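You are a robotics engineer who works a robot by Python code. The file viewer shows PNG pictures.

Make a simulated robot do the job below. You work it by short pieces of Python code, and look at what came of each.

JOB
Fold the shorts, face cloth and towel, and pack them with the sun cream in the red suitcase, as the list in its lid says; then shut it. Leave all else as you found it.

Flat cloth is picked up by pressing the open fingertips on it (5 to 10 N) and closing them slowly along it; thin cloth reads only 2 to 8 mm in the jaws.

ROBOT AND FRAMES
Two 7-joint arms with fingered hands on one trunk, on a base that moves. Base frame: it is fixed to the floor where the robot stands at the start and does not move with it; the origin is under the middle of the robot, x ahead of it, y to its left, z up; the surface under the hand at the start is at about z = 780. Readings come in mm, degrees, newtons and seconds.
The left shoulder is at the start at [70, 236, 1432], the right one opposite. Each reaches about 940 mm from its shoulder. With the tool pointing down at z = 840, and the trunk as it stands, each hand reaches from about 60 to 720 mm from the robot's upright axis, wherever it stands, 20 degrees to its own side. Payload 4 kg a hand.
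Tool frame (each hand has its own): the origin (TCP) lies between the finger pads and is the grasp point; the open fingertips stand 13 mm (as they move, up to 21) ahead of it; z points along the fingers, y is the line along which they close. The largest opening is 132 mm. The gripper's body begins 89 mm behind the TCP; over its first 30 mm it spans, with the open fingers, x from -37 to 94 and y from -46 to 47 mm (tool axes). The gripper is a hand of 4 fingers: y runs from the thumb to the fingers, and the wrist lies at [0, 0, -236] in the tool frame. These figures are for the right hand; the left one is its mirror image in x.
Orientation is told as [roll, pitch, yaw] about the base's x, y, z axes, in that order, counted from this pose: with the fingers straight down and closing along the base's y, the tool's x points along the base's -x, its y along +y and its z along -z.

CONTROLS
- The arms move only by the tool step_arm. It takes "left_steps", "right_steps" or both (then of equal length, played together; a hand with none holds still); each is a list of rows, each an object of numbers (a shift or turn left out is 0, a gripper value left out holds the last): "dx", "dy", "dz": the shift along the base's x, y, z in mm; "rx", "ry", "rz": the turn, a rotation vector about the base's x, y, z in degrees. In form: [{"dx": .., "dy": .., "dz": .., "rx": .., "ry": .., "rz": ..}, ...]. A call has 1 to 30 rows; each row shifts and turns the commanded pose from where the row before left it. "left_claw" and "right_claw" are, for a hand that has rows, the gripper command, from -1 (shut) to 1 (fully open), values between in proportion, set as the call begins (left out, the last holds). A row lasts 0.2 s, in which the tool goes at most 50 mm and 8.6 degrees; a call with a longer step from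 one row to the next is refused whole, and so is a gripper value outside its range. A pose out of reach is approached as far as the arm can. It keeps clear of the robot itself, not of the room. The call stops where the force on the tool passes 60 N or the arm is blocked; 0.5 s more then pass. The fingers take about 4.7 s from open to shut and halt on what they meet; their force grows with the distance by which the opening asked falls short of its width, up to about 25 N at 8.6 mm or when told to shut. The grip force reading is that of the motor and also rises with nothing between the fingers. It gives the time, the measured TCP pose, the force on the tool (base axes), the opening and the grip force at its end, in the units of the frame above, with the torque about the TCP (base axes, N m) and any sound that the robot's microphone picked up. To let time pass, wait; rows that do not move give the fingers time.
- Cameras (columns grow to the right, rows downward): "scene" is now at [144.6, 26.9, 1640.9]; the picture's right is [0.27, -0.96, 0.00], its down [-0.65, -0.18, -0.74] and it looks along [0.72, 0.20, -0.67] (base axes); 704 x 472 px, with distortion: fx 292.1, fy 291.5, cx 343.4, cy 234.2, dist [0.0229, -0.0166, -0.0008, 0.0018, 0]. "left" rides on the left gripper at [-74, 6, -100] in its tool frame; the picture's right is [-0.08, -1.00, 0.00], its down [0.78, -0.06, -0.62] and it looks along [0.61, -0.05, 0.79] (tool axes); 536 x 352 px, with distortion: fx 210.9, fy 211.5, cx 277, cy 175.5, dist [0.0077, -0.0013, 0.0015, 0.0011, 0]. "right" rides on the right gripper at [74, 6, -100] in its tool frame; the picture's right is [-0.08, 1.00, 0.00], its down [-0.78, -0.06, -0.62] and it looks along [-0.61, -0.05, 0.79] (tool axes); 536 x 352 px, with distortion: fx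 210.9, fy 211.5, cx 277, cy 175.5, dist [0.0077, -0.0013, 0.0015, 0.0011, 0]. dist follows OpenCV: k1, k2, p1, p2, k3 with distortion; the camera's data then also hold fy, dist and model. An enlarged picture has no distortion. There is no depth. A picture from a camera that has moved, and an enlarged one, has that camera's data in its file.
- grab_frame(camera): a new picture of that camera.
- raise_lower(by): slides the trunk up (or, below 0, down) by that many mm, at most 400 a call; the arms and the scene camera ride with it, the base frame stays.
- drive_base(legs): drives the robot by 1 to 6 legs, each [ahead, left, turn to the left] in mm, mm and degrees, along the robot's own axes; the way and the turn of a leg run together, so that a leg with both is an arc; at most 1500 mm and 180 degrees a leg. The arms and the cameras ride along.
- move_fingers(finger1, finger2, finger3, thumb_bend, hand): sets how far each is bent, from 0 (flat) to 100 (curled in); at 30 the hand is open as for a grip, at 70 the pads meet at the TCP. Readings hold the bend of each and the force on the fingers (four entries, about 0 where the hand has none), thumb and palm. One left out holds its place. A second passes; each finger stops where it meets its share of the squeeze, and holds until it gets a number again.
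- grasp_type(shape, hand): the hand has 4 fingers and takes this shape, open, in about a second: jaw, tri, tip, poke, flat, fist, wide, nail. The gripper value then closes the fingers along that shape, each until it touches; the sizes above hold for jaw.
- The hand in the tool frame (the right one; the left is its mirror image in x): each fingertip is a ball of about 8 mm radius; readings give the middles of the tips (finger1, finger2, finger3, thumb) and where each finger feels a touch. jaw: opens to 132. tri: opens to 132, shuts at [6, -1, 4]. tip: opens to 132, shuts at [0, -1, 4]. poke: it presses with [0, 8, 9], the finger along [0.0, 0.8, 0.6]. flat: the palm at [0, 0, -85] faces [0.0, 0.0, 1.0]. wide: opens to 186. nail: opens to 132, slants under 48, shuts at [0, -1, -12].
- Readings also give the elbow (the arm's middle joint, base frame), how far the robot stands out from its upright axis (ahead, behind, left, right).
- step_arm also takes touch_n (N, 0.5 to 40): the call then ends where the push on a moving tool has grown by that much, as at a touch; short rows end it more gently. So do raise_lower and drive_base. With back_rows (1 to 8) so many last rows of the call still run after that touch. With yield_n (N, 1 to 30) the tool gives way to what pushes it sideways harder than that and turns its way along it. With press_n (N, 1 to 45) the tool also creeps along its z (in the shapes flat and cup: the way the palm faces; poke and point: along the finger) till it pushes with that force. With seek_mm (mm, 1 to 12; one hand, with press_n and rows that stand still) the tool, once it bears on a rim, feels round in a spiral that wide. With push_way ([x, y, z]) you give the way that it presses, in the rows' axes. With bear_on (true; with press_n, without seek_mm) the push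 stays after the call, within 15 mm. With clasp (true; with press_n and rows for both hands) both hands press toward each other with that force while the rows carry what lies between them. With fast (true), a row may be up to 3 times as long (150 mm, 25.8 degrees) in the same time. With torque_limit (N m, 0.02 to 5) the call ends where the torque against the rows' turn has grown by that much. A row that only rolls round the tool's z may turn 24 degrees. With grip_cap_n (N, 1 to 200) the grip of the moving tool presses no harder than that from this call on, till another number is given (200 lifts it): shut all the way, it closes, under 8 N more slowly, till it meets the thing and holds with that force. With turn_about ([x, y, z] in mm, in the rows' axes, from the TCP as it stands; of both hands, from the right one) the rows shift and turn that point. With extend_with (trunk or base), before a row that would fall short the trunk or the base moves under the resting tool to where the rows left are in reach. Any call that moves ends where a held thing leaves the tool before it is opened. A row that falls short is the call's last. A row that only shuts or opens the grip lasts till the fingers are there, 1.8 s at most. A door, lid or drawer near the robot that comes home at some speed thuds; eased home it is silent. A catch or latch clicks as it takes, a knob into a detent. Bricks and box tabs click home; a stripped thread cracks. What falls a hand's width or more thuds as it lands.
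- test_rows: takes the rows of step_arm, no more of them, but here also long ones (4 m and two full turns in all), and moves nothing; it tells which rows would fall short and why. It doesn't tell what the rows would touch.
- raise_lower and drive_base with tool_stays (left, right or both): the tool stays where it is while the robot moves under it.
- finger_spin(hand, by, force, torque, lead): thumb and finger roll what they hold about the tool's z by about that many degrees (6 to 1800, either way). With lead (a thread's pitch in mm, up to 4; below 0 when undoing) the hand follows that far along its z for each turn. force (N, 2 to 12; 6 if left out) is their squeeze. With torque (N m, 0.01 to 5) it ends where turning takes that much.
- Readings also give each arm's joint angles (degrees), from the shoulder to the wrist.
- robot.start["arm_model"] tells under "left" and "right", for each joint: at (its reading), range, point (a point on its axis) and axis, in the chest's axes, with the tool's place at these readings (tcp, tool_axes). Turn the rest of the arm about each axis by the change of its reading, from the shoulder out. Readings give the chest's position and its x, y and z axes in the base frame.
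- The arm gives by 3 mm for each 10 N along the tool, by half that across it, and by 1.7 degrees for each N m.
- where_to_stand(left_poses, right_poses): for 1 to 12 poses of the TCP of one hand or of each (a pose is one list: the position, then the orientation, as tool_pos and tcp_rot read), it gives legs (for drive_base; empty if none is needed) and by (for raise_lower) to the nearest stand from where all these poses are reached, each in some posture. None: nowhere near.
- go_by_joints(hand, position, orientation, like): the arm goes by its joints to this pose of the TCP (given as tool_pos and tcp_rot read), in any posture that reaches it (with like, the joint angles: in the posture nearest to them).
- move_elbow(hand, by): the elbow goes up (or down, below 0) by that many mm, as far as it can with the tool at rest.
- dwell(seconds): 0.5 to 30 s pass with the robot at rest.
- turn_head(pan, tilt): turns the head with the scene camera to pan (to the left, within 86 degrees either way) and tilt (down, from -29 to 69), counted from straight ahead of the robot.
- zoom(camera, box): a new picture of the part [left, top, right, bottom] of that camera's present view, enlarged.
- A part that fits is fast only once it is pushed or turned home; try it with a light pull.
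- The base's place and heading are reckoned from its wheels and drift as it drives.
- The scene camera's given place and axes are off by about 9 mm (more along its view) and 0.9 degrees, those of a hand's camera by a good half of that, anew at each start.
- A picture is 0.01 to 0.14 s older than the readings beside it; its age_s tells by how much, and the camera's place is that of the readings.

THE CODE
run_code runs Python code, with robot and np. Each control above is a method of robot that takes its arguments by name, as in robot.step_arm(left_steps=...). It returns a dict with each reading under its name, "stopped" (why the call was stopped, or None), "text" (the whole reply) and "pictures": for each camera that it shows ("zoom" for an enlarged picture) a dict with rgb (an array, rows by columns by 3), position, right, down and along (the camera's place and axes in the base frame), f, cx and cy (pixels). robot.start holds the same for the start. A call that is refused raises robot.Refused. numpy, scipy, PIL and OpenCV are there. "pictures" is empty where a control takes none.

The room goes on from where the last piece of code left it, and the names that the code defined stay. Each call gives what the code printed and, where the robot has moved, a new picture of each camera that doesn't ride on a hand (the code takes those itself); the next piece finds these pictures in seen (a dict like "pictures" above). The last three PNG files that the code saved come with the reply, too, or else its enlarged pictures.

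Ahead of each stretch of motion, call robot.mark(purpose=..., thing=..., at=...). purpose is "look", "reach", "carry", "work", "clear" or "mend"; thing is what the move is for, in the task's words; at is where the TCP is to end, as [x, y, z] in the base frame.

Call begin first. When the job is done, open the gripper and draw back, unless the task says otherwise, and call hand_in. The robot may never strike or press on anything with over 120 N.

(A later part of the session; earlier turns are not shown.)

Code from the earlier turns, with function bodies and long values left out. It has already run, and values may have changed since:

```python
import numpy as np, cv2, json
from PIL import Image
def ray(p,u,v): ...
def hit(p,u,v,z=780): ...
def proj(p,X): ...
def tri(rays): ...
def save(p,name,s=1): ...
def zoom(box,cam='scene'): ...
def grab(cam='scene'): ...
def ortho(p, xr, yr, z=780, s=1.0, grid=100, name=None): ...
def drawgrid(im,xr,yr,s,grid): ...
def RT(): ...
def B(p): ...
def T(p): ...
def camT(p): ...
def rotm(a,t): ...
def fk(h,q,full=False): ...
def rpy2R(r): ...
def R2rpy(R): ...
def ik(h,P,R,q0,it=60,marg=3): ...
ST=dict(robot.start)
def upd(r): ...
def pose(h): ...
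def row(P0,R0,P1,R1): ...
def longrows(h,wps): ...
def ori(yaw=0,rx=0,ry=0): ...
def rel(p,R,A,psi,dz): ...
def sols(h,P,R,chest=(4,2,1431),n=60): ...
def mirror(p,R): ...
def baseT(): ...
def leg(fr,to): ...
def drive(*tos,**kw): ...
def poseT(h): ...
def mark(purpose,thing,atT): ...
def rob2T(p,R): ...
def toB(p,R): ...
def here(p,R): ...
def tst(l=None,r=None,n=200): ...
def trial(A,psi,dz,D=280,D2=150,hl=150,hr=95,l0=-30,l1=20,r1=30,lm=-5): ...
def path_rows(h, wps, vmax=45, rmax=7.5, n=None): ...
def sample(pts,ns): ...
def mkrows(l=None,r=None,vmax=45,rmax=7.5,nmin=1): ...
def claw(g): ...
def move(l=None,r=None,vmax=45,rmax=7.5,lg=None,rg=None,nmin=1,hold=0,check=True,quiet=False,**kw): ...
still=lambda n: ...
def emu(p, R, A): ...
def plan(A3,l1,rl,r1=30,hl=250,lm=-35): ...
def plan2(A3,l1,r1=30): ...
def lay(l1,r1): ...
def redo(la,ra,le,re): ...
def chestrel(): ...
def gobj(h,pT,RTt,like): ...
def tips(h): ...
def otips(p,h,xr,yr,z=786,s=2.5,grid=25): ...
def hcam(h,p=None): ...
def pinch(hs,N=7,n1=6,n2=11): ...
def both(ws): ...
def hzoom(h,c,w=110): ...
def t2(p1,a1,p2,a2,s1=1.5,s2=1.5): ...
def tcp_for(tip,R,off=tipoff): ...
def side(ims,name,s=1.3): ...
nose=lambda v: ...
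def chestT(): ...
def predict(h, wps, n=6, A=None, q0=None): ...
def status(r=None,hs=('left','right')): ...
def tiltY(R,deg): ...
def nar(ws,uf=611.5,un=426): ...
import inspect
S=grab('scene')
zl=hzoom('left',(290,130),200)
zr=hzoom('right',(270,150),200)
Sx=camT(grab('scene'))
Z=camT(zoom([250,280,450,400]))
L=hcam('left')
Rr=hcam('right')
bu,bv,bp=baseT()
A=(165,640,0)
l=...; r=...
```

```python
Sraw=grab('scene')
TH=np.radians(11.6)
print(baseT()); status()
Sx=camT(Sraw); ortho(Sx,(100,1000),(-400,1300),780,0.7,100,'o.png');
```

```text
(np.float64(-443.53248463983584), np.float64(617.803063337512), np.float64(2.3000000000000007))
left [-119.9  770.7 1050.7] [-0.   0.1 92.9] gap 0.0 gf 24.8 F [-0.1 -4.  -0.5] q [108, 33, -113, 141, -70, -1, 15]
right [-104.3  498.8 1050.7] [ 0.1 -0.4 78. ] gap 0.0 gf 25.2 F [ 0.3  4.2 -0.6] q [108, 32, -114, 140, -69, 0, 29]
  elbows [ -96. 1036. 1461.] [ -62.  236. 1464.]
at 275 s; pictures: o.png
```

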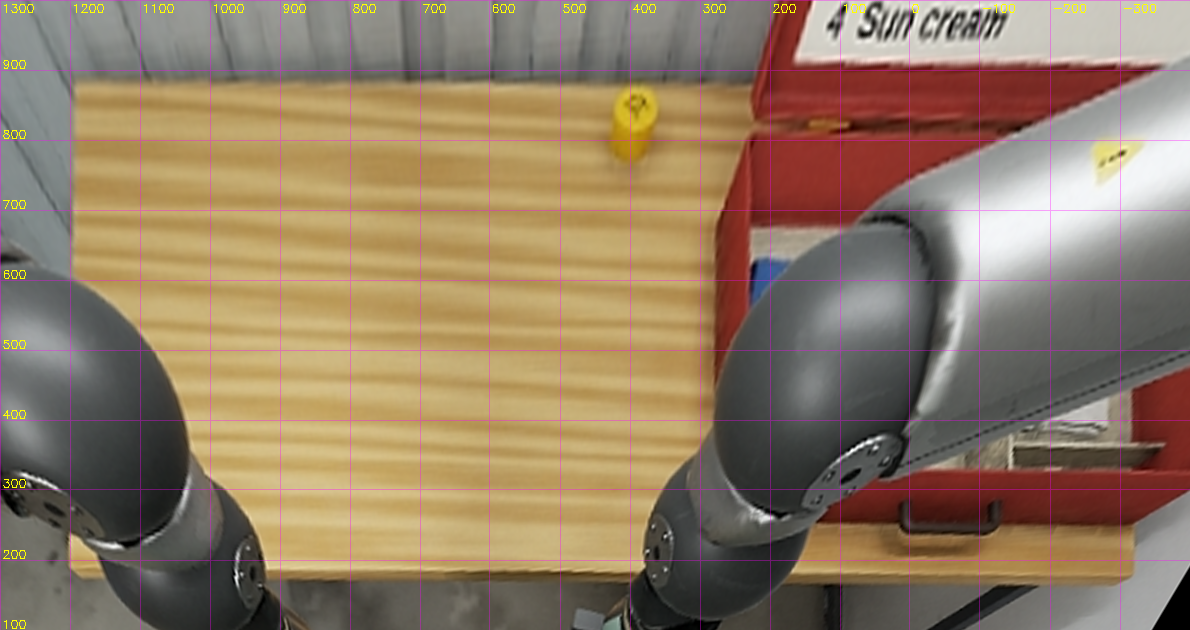

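```python
mark('work','towel',(780,528,803))
pl=rob2T((560,136.2,900),ori(90,0,-3)); pr=rob2T((560,-136.2,905),ori(75,0,-3))
ml=rob2T((450,136.2,1000),ori(90)); mr=rob2T((450,-136.2,1002),ori(75))
move(l=[ml,pl],r=[mr,pr],vmax=32)
r=drive((130,664,0),)
status()
Sx=camT(grab('scene')); ortho(Sx,(130,930),(250,1100),780,1.2,100,'o.png')
L=hcam('left'); Rr=hcam('right'); side([L['rgb'],Rr['rgb']],'h.png',1.5)
```

```text
left [111.5 774.2 899.7] [-2.9  0.1 92.1] gap 0.0 gf 24.7 F [ 0.7 -2.6 -0.6] q [90, 20, -122, 84, -56, 0, -25]
right [122.  504.9 904.9] [-2.6 -0.6 77.5] gap 0.0 gf 25.1 F [-0.6  2.8 -0.5] q [90, 21, -122, 85, -57, 0, -10]
  elbows [ -54.  966. 1365.] [ -27.  301. 1370.]
drive [[574.2, 34.7, -2.3]] -> [1.373e+02 6.684e+02 4.000e-01] None
left [698.  801.1 901.1] [-3.1  0.1 89.7] gap 0.0 gf 25.4 F [-0.4 -3.3 -0.2] q [90, 21, -122, 85, -56, 0, -25]
right [697.7 531.3 906. ] [-2.9 -0.7 75.2] gap 0.0 gf 25.0 F [-0.1  3.1 -0.1] q [90, 21, -122, 85, -56, 0, -10]
  elbows [ 542. 1000. 1365.] [ 542.  333. 1370.]
at 282 s; pictures: scene, o.png, h.png
```

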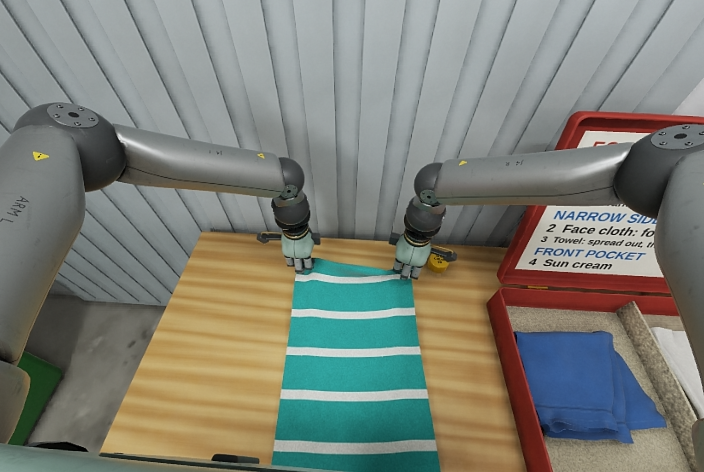

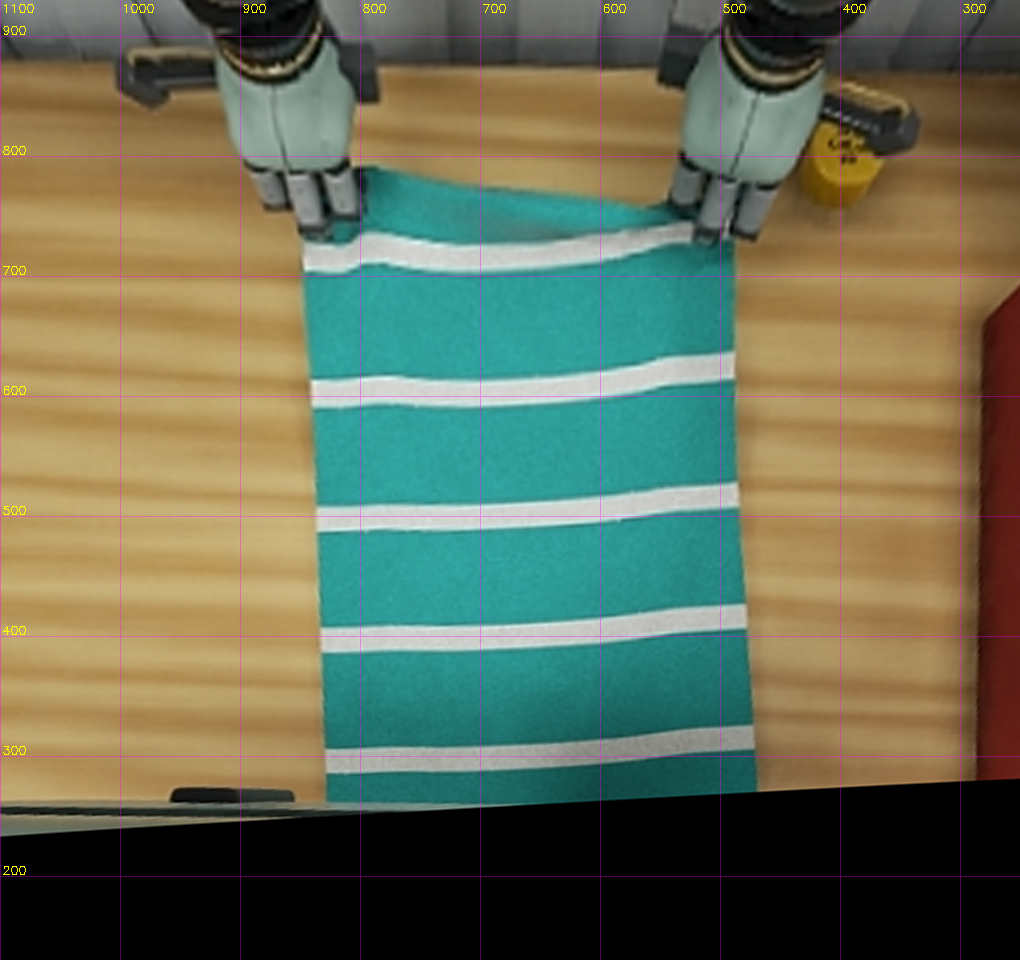

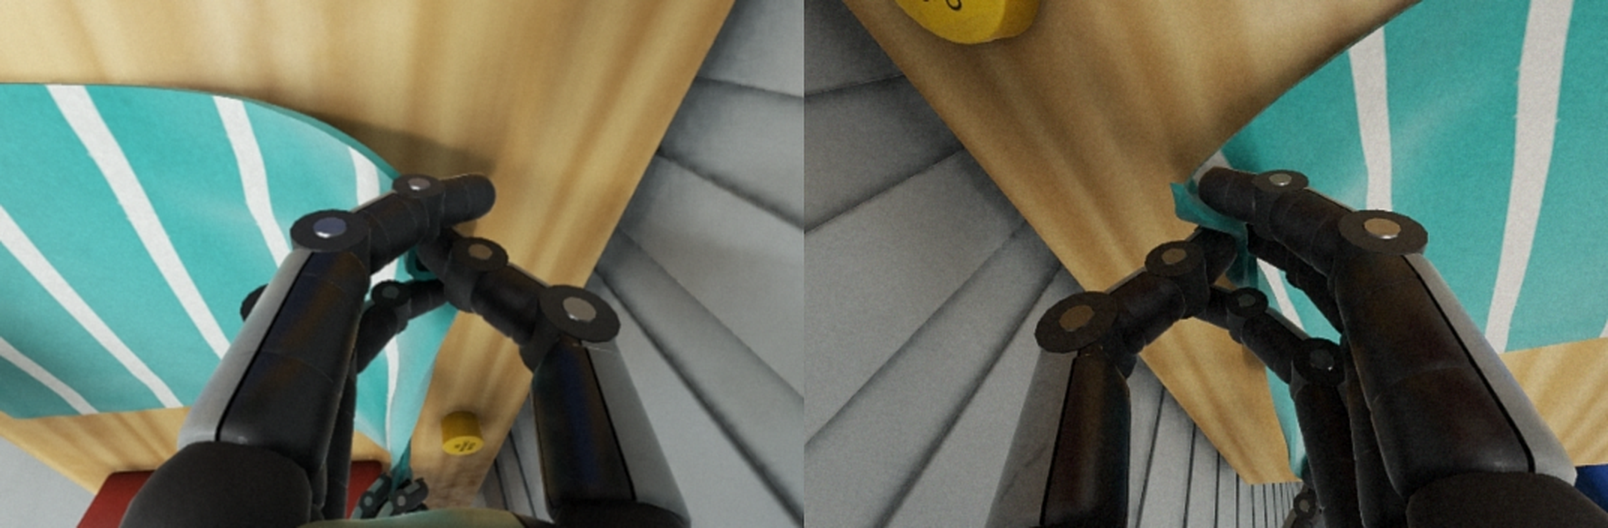

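```python
Z=camT(zoom([280,230,430,320])); save(Z,'z.png',1.5)
zl=hzoom('left',(275,260),240); zr=hzoom('right',(300,230),300); side([zl['rgb'],zr['rgb']],'h.png',1.3)
```

```text
at 282 s; pictures: z.png, h.png
```

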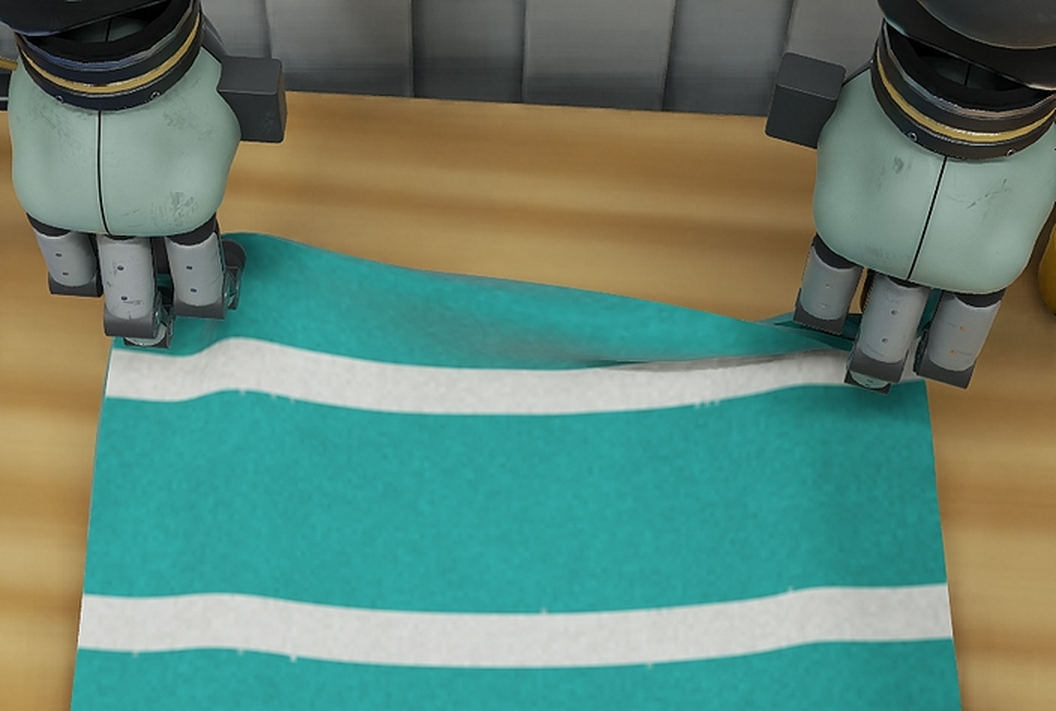

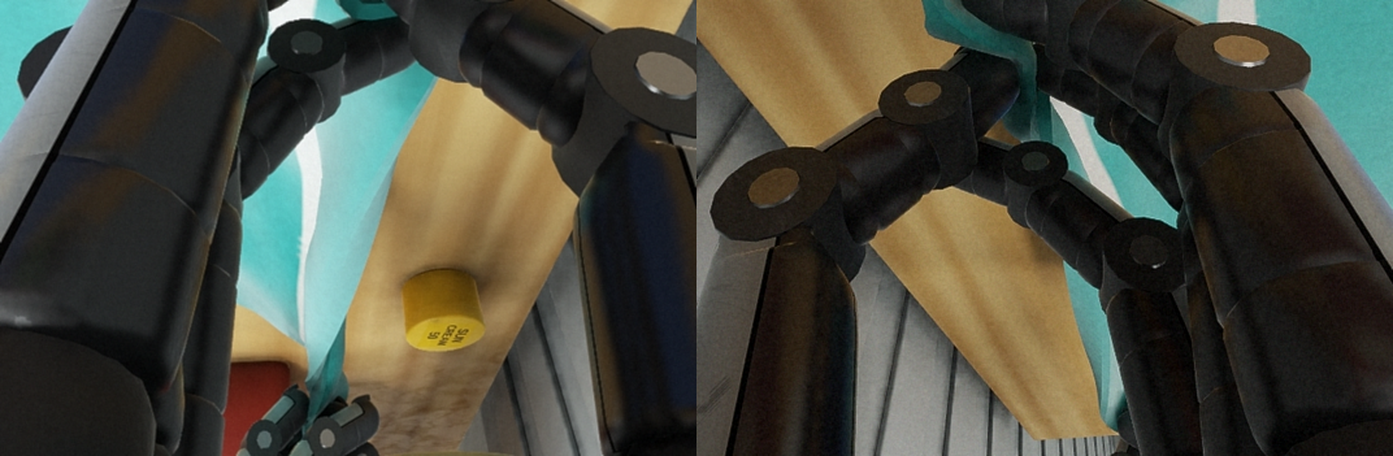

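```python
mark('work','towel',(752,532,804))
move(l=[((738,800.5,850),ori(90)),((752,800,812),ori(90)),((752,799.5,798),ori(90))],
     r=[((738,532,855),ori(75)),((752,532,818),ori(75)),((752,532.5,804),ori(75))],vmax=22,hold=1)
mark('clear','towel',(770,528,806))
move(l=[((766,801,801),ori(90))],r=[((770,528,806),ori(75))],nmin=8,lg=44,rg=48)
Z=camT(zoom([270,230,450,340])); save(Z,'z.png',1.5)
L=hcam('left'); Rr=hcam('right'); side([L['rgb'],Rr['rgb']],'h.png',1.5)
```

```text
left [753.5 798.2 797.1] [ 0.1  0.2 89.9] gap 0.0 gf 25.3 F [-0.3 -1.8 -0.1] q [74, 5, -125, 44, -52, 13, -41]
right [754.  532.2 803.7] [ 0.1 -0.2 75.1] gap 0.0 gf 25.1 F [0.2 2.  1.9] q [75, 6, -125, 47, -52, 12, -26]
  elbows [ 539.  908. 1273.] [ 540.  419. 1279.]
left [766.4 803.3 801.5] [-0.   0.1 90.1] gap 43.7 gf 0.1 F [ 0.3 -0.2 -0.2] q [73, 4, -123, 39, -55, 13, -46]
right [770.7 528.5 805.4] [ 0.   0.3 75.1] gap 48.0 gf 0.1 F [-0.2  0.1 -0.1] q [75, 3, -127, 39, -53, 17, -28]
  elbows [ 536.  901. 1267.] [ 539.  438. 1273.]
at 286 s; pictures: scene, z.png, h.png
```

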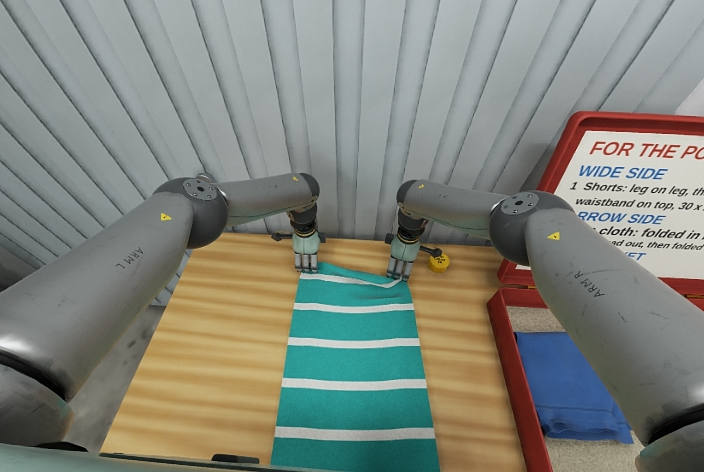

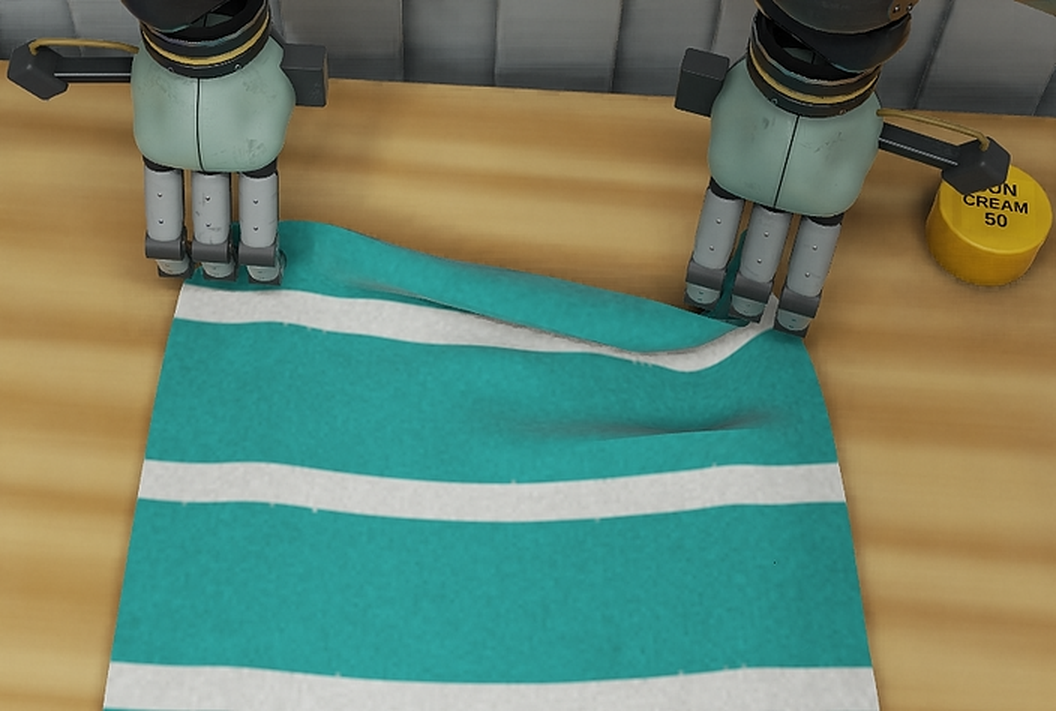

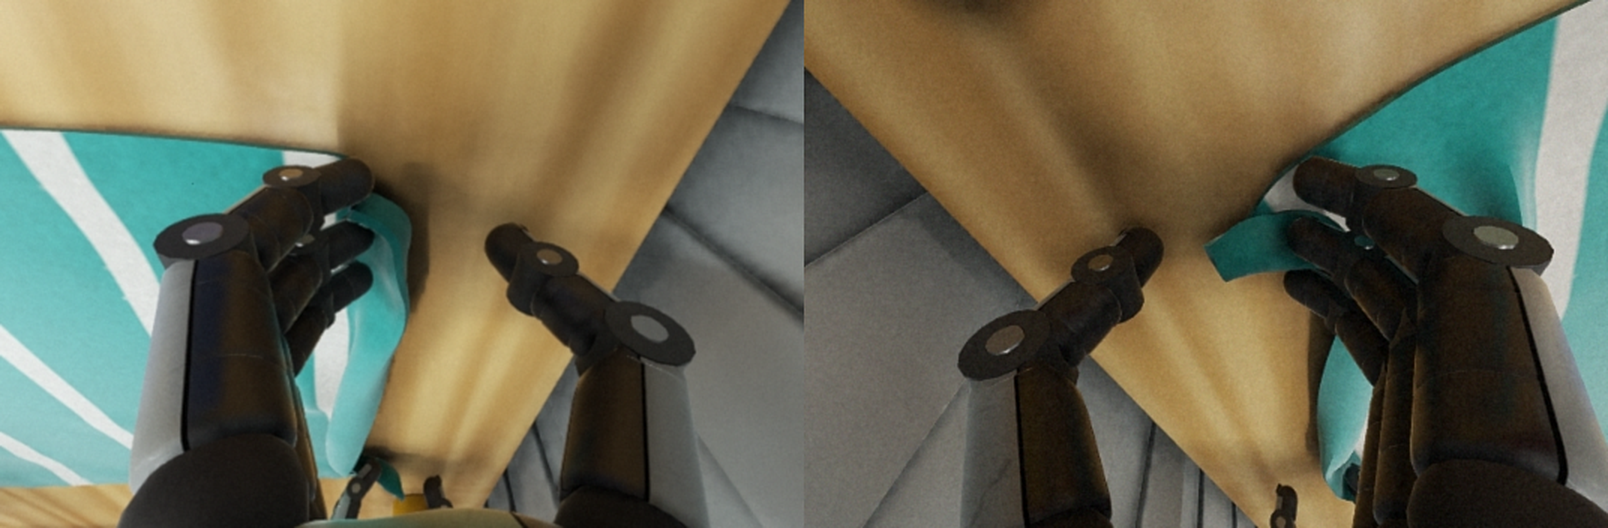

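```python
mark('work','towel',(826,515,807))
move(l=[((778,805,798),ori(90,0,-2)),((824,812,801),ori(90,0,-10))],r=[((782,525,803.5),ori(77,0,-2)),((826,515,807),ori(82,0,-10))],vmax=9,rmax=3)
mark('reach','towel',(560,545,930))
move(l=[((812,812,860),ori(90,0,-10)),((700,805,920),ori(90,0,-3)),((560,795,930),ori(90))],r=[((814,518,865),ori(83,0,-10)),((700,530,920),ori(87,0,-3)),((560,535,930),ori(90))],vmax=40,lg=34,rg=34)
Sx=camT(grab('scene')); ortho(Sx,(130,930),(250,1100),783,1.2,100,'o.png')
L=hcam('left'); Rr=hcam('right'); side([L['rgb'],Rr['rgb']],'h.png',1.5)
```

```text
left [824.4 812.7 800.8] [-10.2  -0.5  90.3] gap 43.7 gf 0.0 F [ 0.4 -0.8  0.7] q [72, 2, -124, 33, -47, 9, -47]
right [824.9 515.6 807.5] [-9.6 -1.7 81.8] gap 48.0 gf 0.1 F [-0.8  0.4  1.5] q [73, 4, -126, 36, -46, 11, -37]
  elbows [ 533.  892. 1258.] [ 536.  431. 1267.]
left [558.  795.2 930.6] [ 0.   0.4 89.7] gap 33.9 gf 0.0 F [0.1 0.1 0. ] q [87, 30, -114, 113, -67, -12, -9]
right [560.3 534.5 930.9] [-0.4  0.  90.2] gap 32.4 gf 0.1 F [ 0.1 -0.1 -0.4] q [91, 29, -119, 114, -64, -11, -8]
  elbows [ 521. 1055. 1356.] [ 524.  285. 1375.]
at 292 s; pictures: scene, o.png, h.png
```

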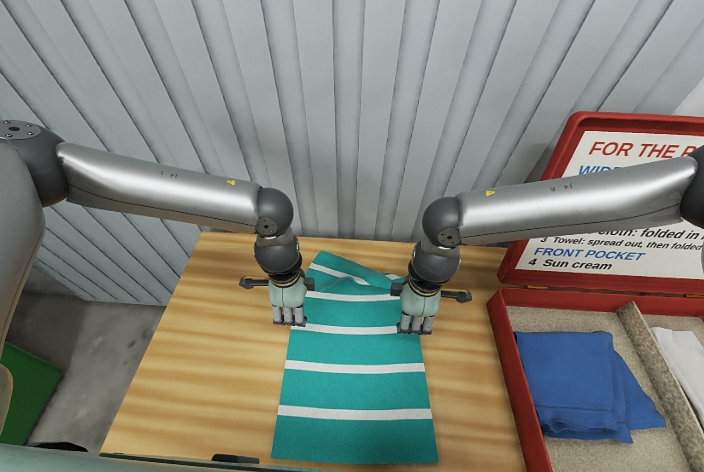

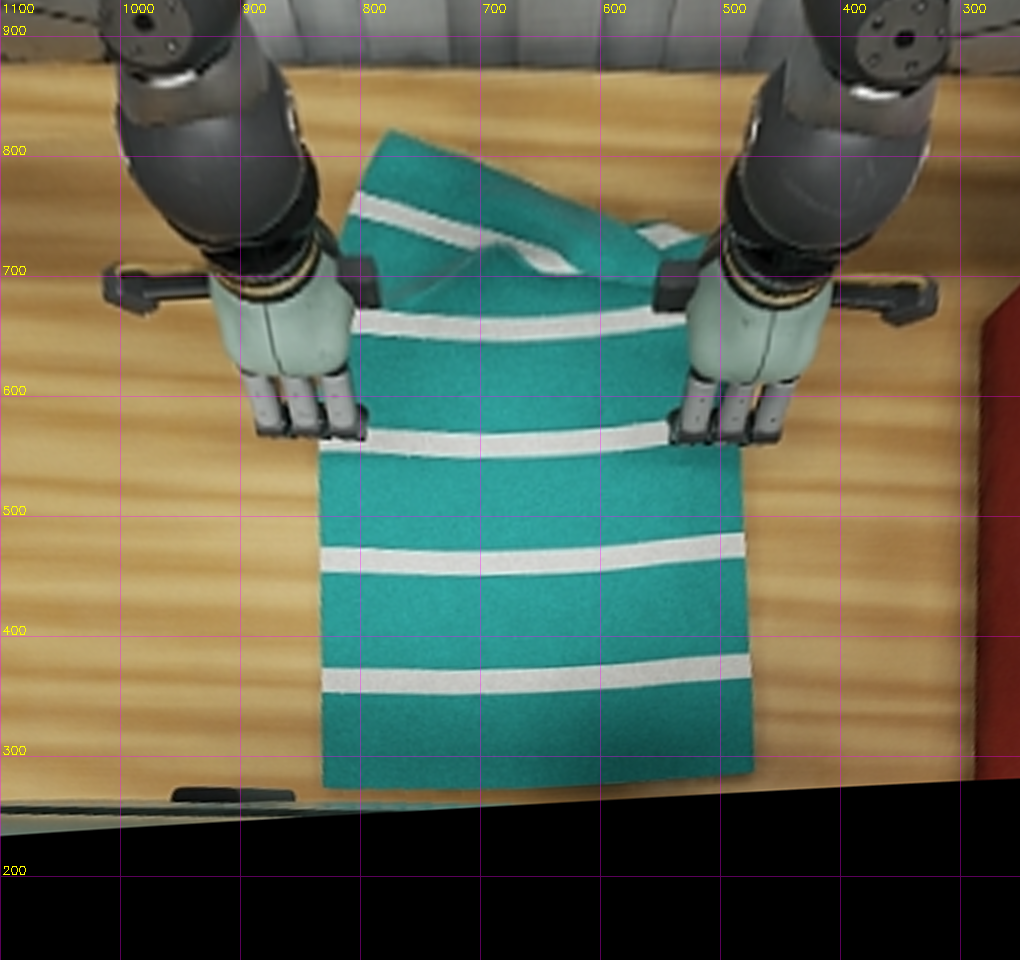

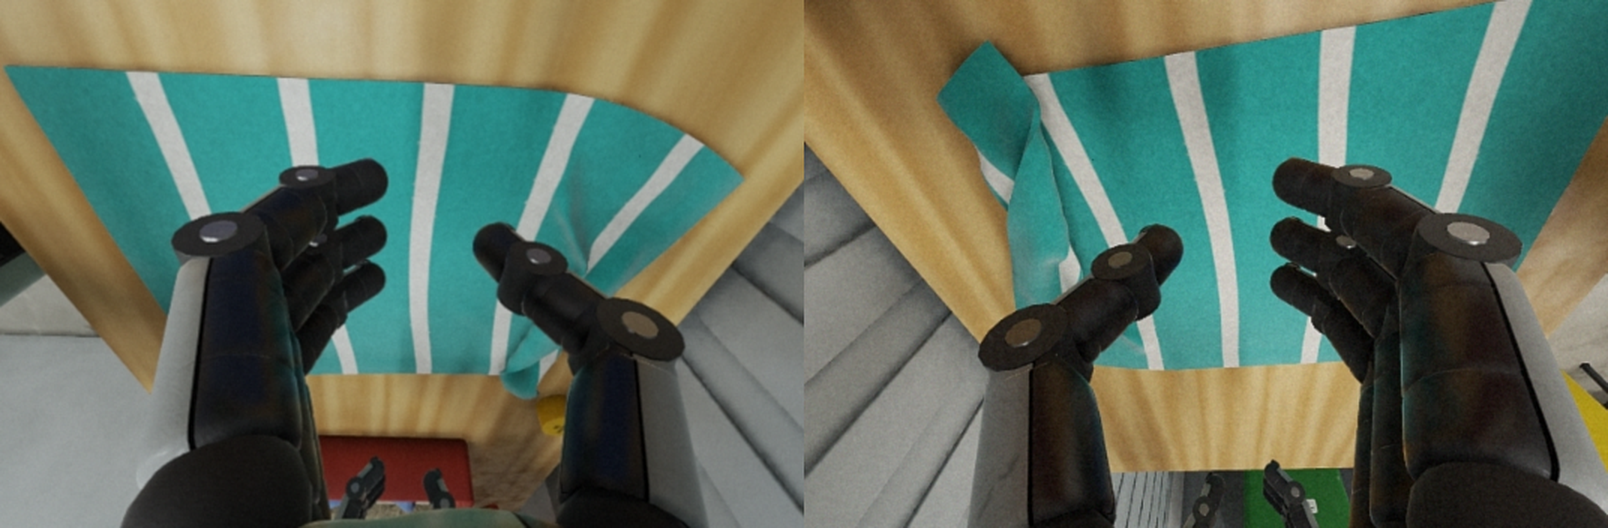

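```python
Z=camT(zoom([295,235,435,325])); save(Z,'z.png',1.5)
zr=hzoom('right',(150,100),230); zl=hzoom('left',(390,200),260); side([zl['rgb'],zr['rgb']],'h.png',1.3)
Rr=hcam('right')
side([ortho(zr,(600,860),(420,720),785,2.5,50),ortho(Z,(600,860),(420,860),785,2.5,50)],'o.png',1)
```

```text
at 292 s; pictures: z.png, h.png, o.png
```

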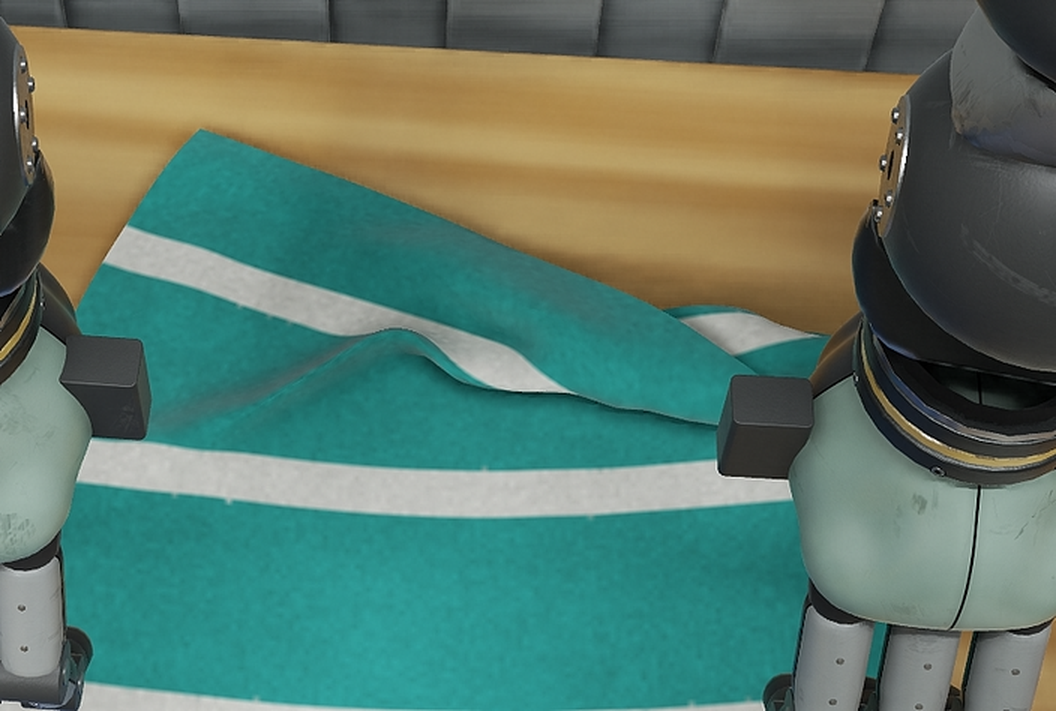

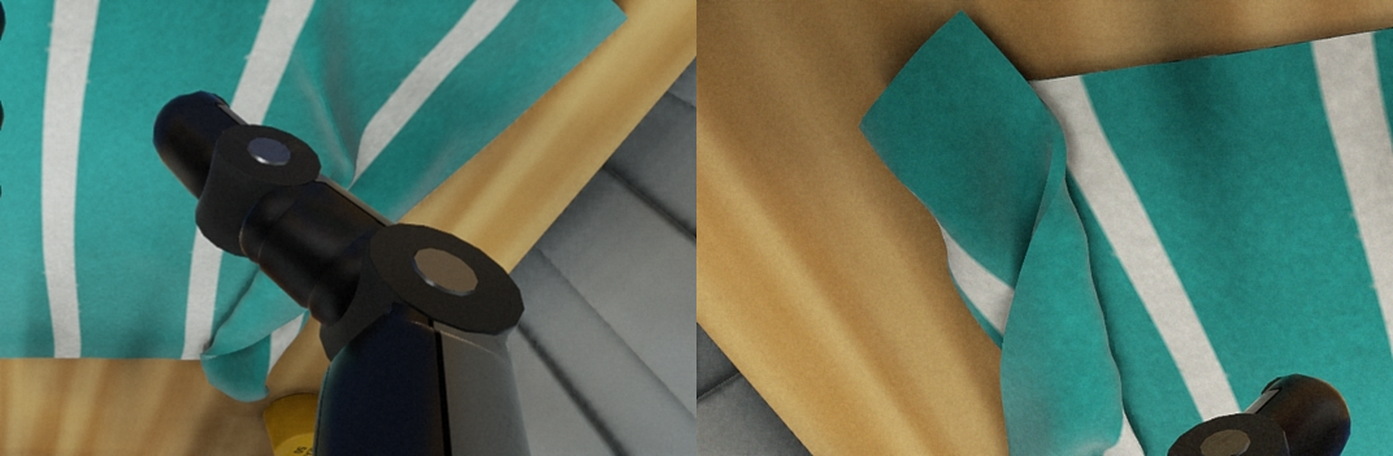

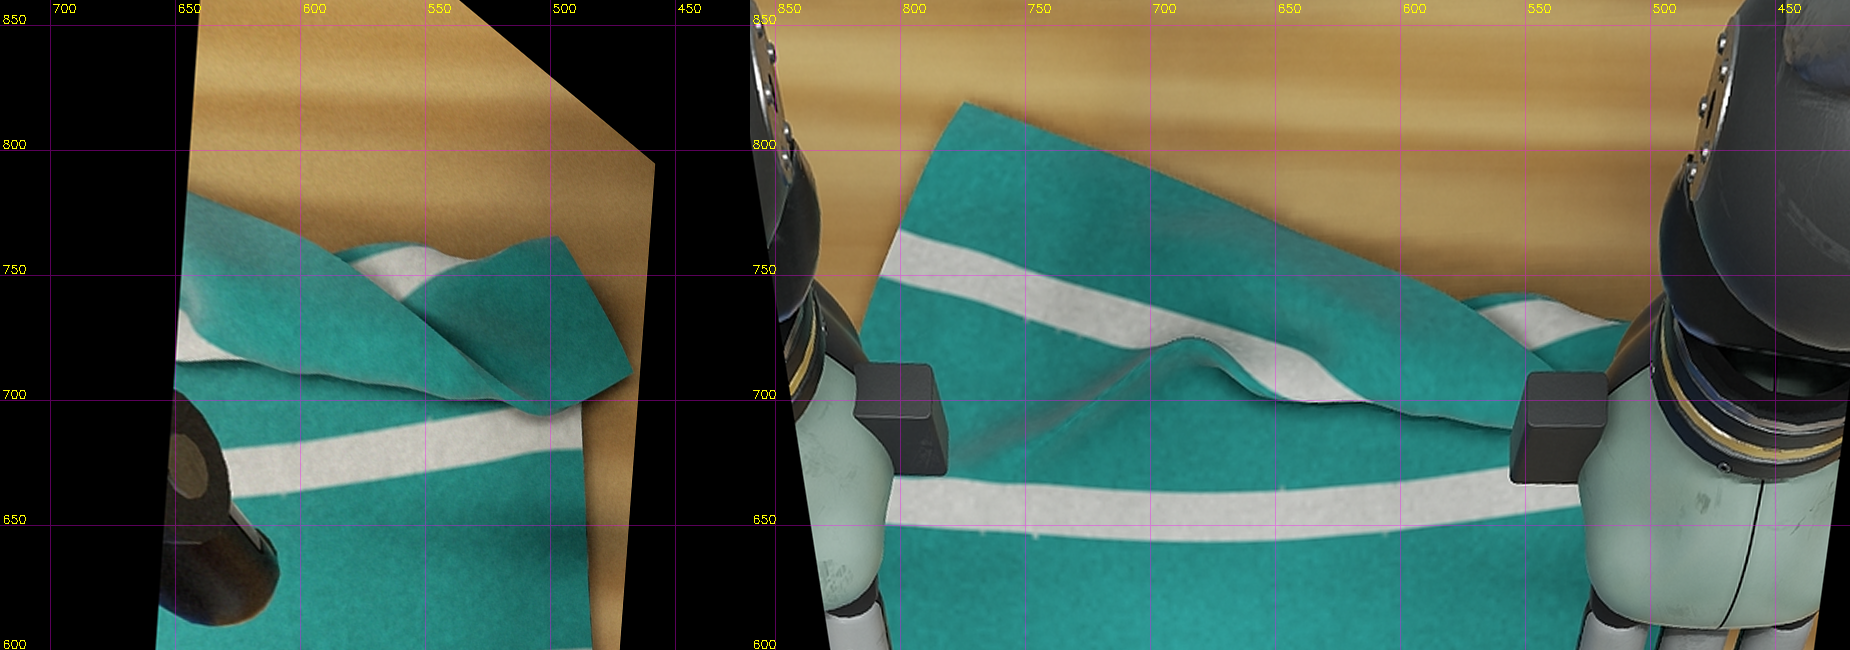

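```python
zl=hzoom('left',(352,252),70); zr=hzoom('right',(135,75),150); side([zl['rgb'],zr['rgb']],'h.png',1.5)
print(zl['position'],zr['position'])
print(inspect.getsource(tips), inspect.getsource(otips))
print(tips('right'))
```

```text
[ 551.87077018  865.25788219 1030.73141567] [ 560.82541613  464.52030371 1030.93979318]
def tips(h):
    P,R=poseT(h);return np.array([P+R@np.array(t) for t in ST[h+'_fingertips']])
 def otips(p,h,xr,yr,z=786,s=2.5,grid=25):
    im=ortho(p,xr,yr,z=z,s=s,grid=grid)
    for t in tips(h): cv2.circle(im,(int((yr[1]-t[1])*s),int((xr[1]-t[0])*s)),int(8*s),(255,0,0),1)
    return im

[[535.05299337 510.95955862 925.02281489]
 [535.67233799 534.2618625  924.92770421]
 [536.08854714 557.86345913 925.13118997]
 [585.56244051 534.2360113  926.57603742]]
at 292 s; pictures: h.png
```

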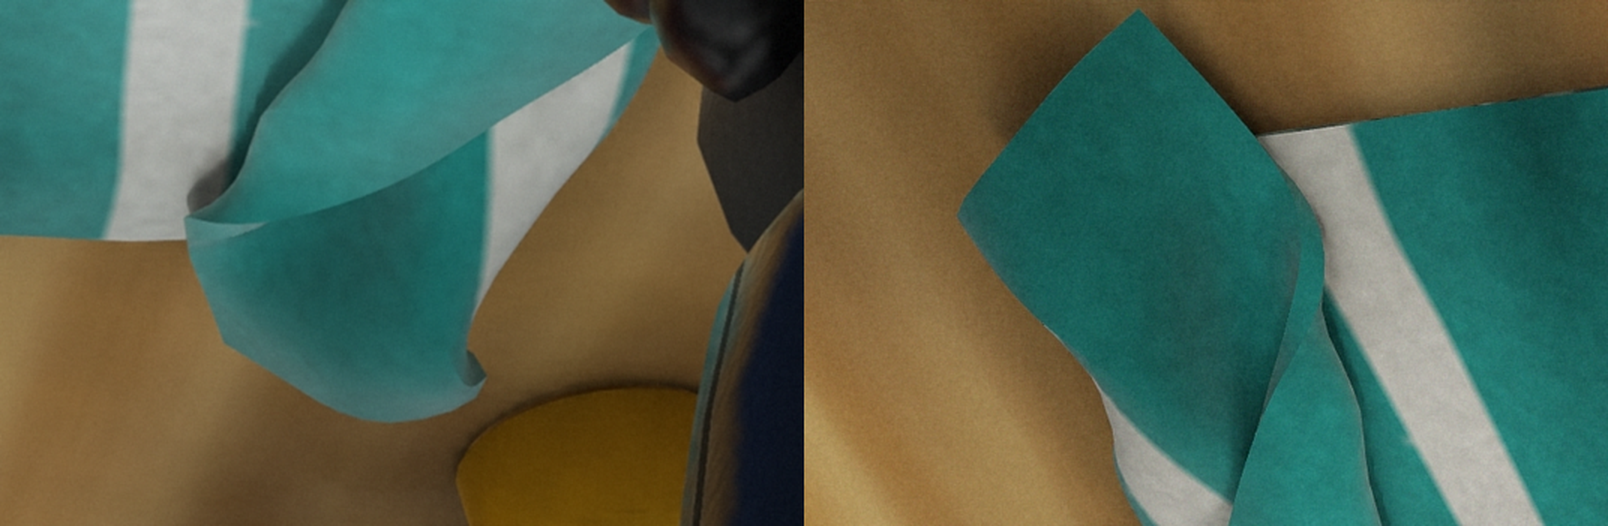

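```python
for n,a,b in (('v1',(225,345),(1138-804,10)),('v2',(485,380),(958-804,215)),('nose',(186,218),(1315-804,225)),('mid',(390,421),(1035-804,108)),('edge/stripe2 near',(108,240),(1350-804,126))):
    print(n,t2(zl,a,zr,b))
# epipolar lines from left points in right picture
im=cv2.resize(zr['rgb'],None,fx=1.5,fy=1.5,interpolation=cv2.INTER_CUBIC)
for a,c in (((225,345),(255,0,0)),((485,380),(255,255,0)),((390,421),(255,0,255)),((186,218),(0,0,255)),((465,345),(255,255,255))):
    for z in range(780,850,5):
        X=hit(zl,a[0]/1.5,a[1]/1.5,z); uv=proj(zr,np.array([X]))[0]*1.5
        cv2.circle(im,(int(uv[0]),int(uv[1])),3 if z%20 else 5,c,-1)
Image.fromarray(im).save('e.png')
```

```text
v1 (array([704.7, 466.8, 794.3]), array([0.7, 0.7]))
v2 (array([739.1, 492.8, 814.5]), array([1.1, 1.1]))
nose (array([689.5, 502.5, 791.8]), array([0.9, 0.9]))
mid (array([723.1, 478.7, 812.2]), array([3.2, 3.2]))
edge/stripe2 near (array([679.3, 487.3, 786.6]), array([0.1, 0.1]))
at 292 s; pictures: e.png
```

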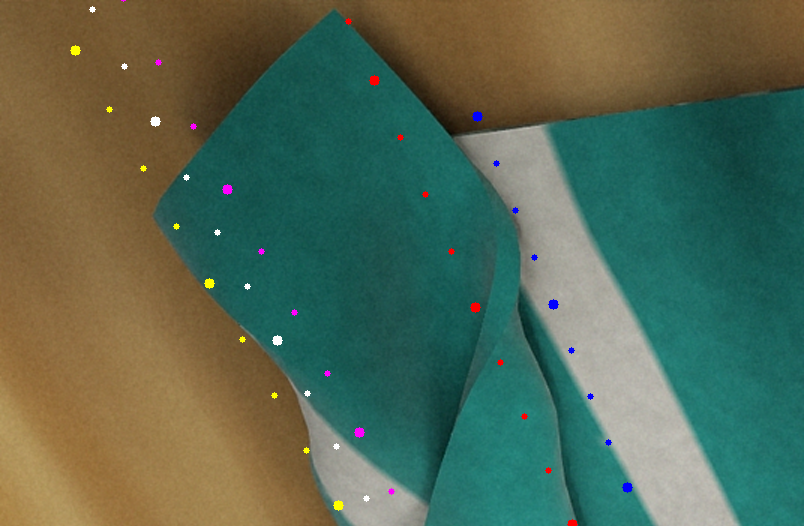

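```python
mark('mend','towel',(712,481,804))
r=upd(robot.grasp_type(shape='tip',hand='right')); print(r['text'][:900])
move(r=[((670,495,900),ori(88)),((712,481,850),ori(87))],vmax=13,rg=48)
print(tips('right'), ST['right_fingertips'])
zr=hzoom('right',(290,130),260); zl=hzoom('left',(352,252),110); side([zl['rgb'],zr['rgb']],'h.png',1.4)
Image.fromarray(otips(zr,'right',(650,790),(430,560),800,5,25)).save('o.png')
```

```text
clock: 292.6
left_tool_pos: [386.6, 891.2, 930.6]
left_tcp_rot: [0.0, 0.4, 101.3]
left_wrist_force: [-0.1, 0.0, 0.0]
left_ft_torque: [-0.01, 0.0, 0.01]
left_finger_gap: 33.9
left_grasp_force: 0.1
left_shape: jaw
left_bend: [60.0, 60.0, 59.0, 60.0]
left_finger forces: [0.0, 0.1, 0.1, 0.0, 0.1, 0.1]
left_fingertips: [[-22.5, 25.5, 5.3], [0.2, 24.7, 5.9], [23.1, 24.8, 6.1], [0.3, -26.2, 2.0]]
left_joint angles: [87.1, 30.5, -113.7, 113.3, -67.1, -12.1, -9.4]
left_elbow: [298.0, 1137.9, 1356.0]
right_tool_pos: [441.3, 636.4, 931.0]
right_tcp_rot: [-0.4, 0.0, 101.8]
right_wrist_force: [0.0, -0.1, -0.4]
right_ft_torque: [0.01, 0.01, 0.0]
right_finger_gap: 131.4
right_grasp_force: 0.2
right_shape: tip
right_bend: [6.0, 31.0, 8.0, 32.0]
right_finger forces: [0.0, 0.0, 0.0, 0.0, 0.0, 0.0]
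right_fingertips: [[23.0, 97.7, -8.8], [-0.1, 72.6, 5.8], [-22.8, 96.0, -6.7], [-0.1, -70.7, 5.0]]
right_join
right [711.3 481.5 848.9] [ 0.1  0.3 86.9] gap 47.6 gf 0.1 F [-0.3  0.5  0. ] q [82, 22, -121, 72, -55, 3, -34]
  elbows [ 521. 1055. 1356.] [ 534.  325. 1324.]
[[608.28975972 464.31347777 861.79720912]
 [679.08535407 483.22054822 844.15644644]
 [609.86765162 510.09399605 861.45897427]
 [744.69590687 479.77042213 844.74124568]] [[22.8, 102.0, -12.6], [0.0, 32.3, 4.8], [-23.0, 102.9, -12.5], [-0.1, -33.4, 4.1]]
at 296 s; pictures: scene, h.png, o.png
```

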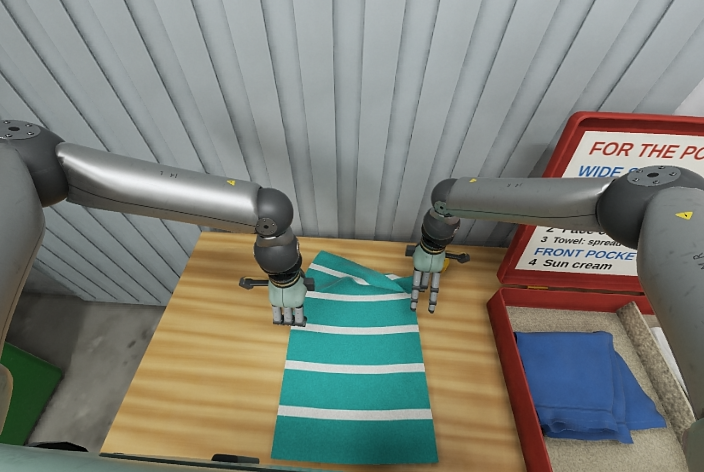

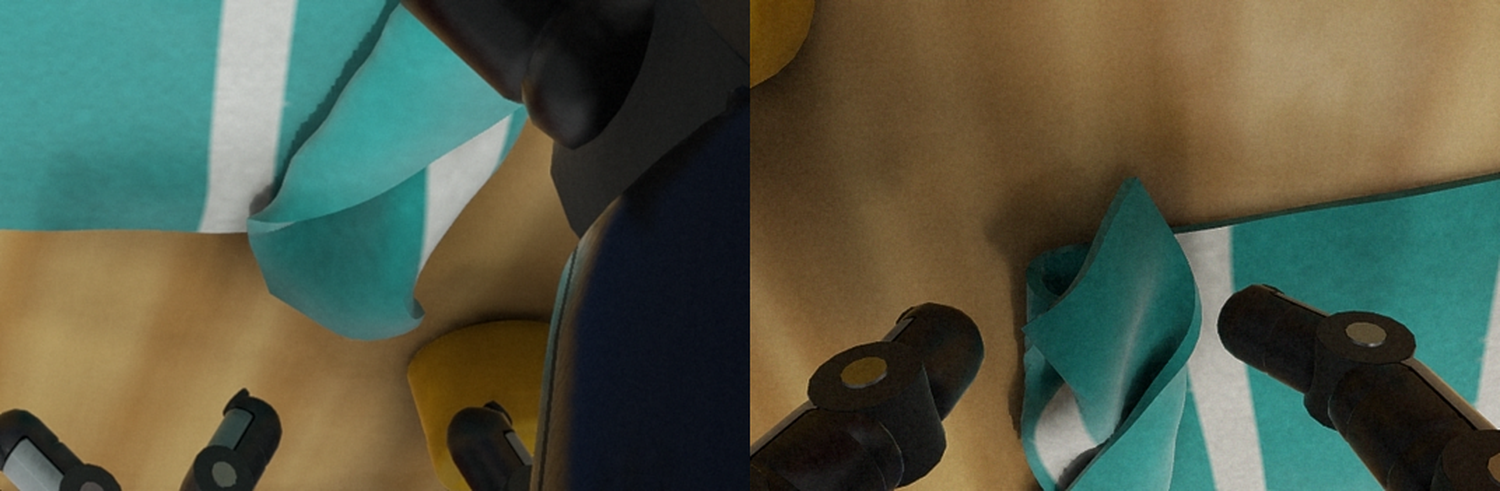

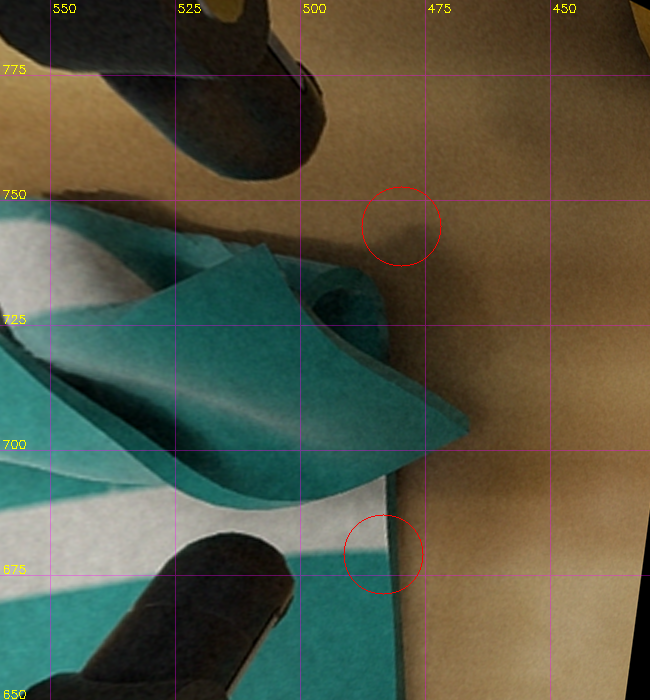

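```python
move(r=[((710,479.5,803),ori(88))],vmax=12,hold=1)
r=upd(robot.step_arm(right_steps=still(10),right_claw=-1)); status(r,['right']); print(tips('right'),ST['right_finger forces'])
zr=hzoom('right',(280,150),200); zl=hzoom('left',(345,252),110); side([zl['rgb'],zr['rgb']],'h.png',1.4)
```

```text
right [710.3 479.3 803.5] [-0.1 -0.2 88. ] gap 47.6 gf 0.0 F [-0.1 -0.4 -0.3] q [78, 20, -124, 66, -50, 4, -36]
  elbows [ 521. 1055. 1356.] [ 533.  339. 1297.]
right [710.  479.3 803.7] [-0.1 -0.2 87.9] gap 0.0 gf 24.9 F [-0.1 -0.2 -0.2] q [78, 20, -124, 66, -50, 4, -36]
  elbows [ 521. 1055. 1356.] [ 533.  339. 1297.]
stopped: None {'left_mean force': [-0.06, 0.05, -0.04], 'right_mean force': [-0.08, -0.17, -0.2]}
[[632.61353134 459.56281405 799.98744659]
 [705.40501446 479.71679969 797.7927146 ]
 [632.48239638 505.09863335 799.94313118]
 [718.99708754 479.31384379 799.11679009]] [0.0, 0.0, 0.0, 0.1, 0.0, 0.0]
at 302 s; pictures: scene, h.png
```

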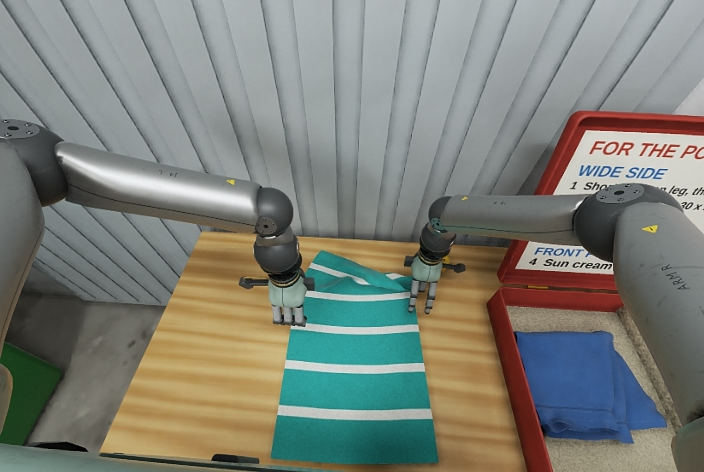

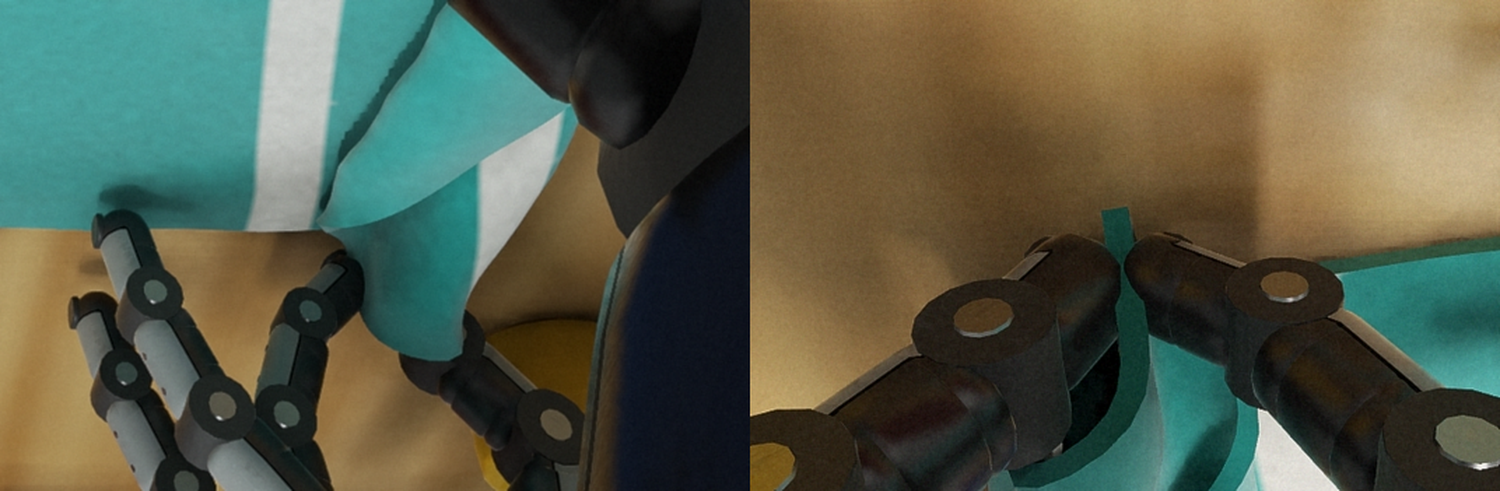

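```python
w=[((712,480,835),ori(88)),((735,481,875),ori(88,0,-2)),((785,483,882),ori(88,0,-7)),((826,485,858),ori(88,0,-11)),((846,486,830),ori(88,0,-13))]
e=predict('right',w)[-1]; print(np.round(e[0]),np.round(e[1]),e[2])
mark('mend','towel',(846,486,830))
move(r=w,vmax=17,hold=1)
Z=camT(zoom([295,225,455,325])); save(Z,'z.png',1.5)
zr=hzoom('right',(300,170),400); zl=hzoom('left',(390,200),290); side([zl['rgb'],zr['rgb']],'h.png',1.3)
```

```text
[ 542.  408. 1281.] [  76.    8. -127.   39.  -44.   10.  -44.] 0.25944456367467916
right [847.3 485.2 829.3] [-12.9  -0.4  88.2] gap 0.0 gf 25.3 F [-0.4  0.4 -0.4] q [76, 9, -125, 40, -44, 8, -45]
  elbows [ 521. 1055. 1356.] [ 540.  404. 1283.]
at 305 s; pictures: scene, z.png, h.png
```

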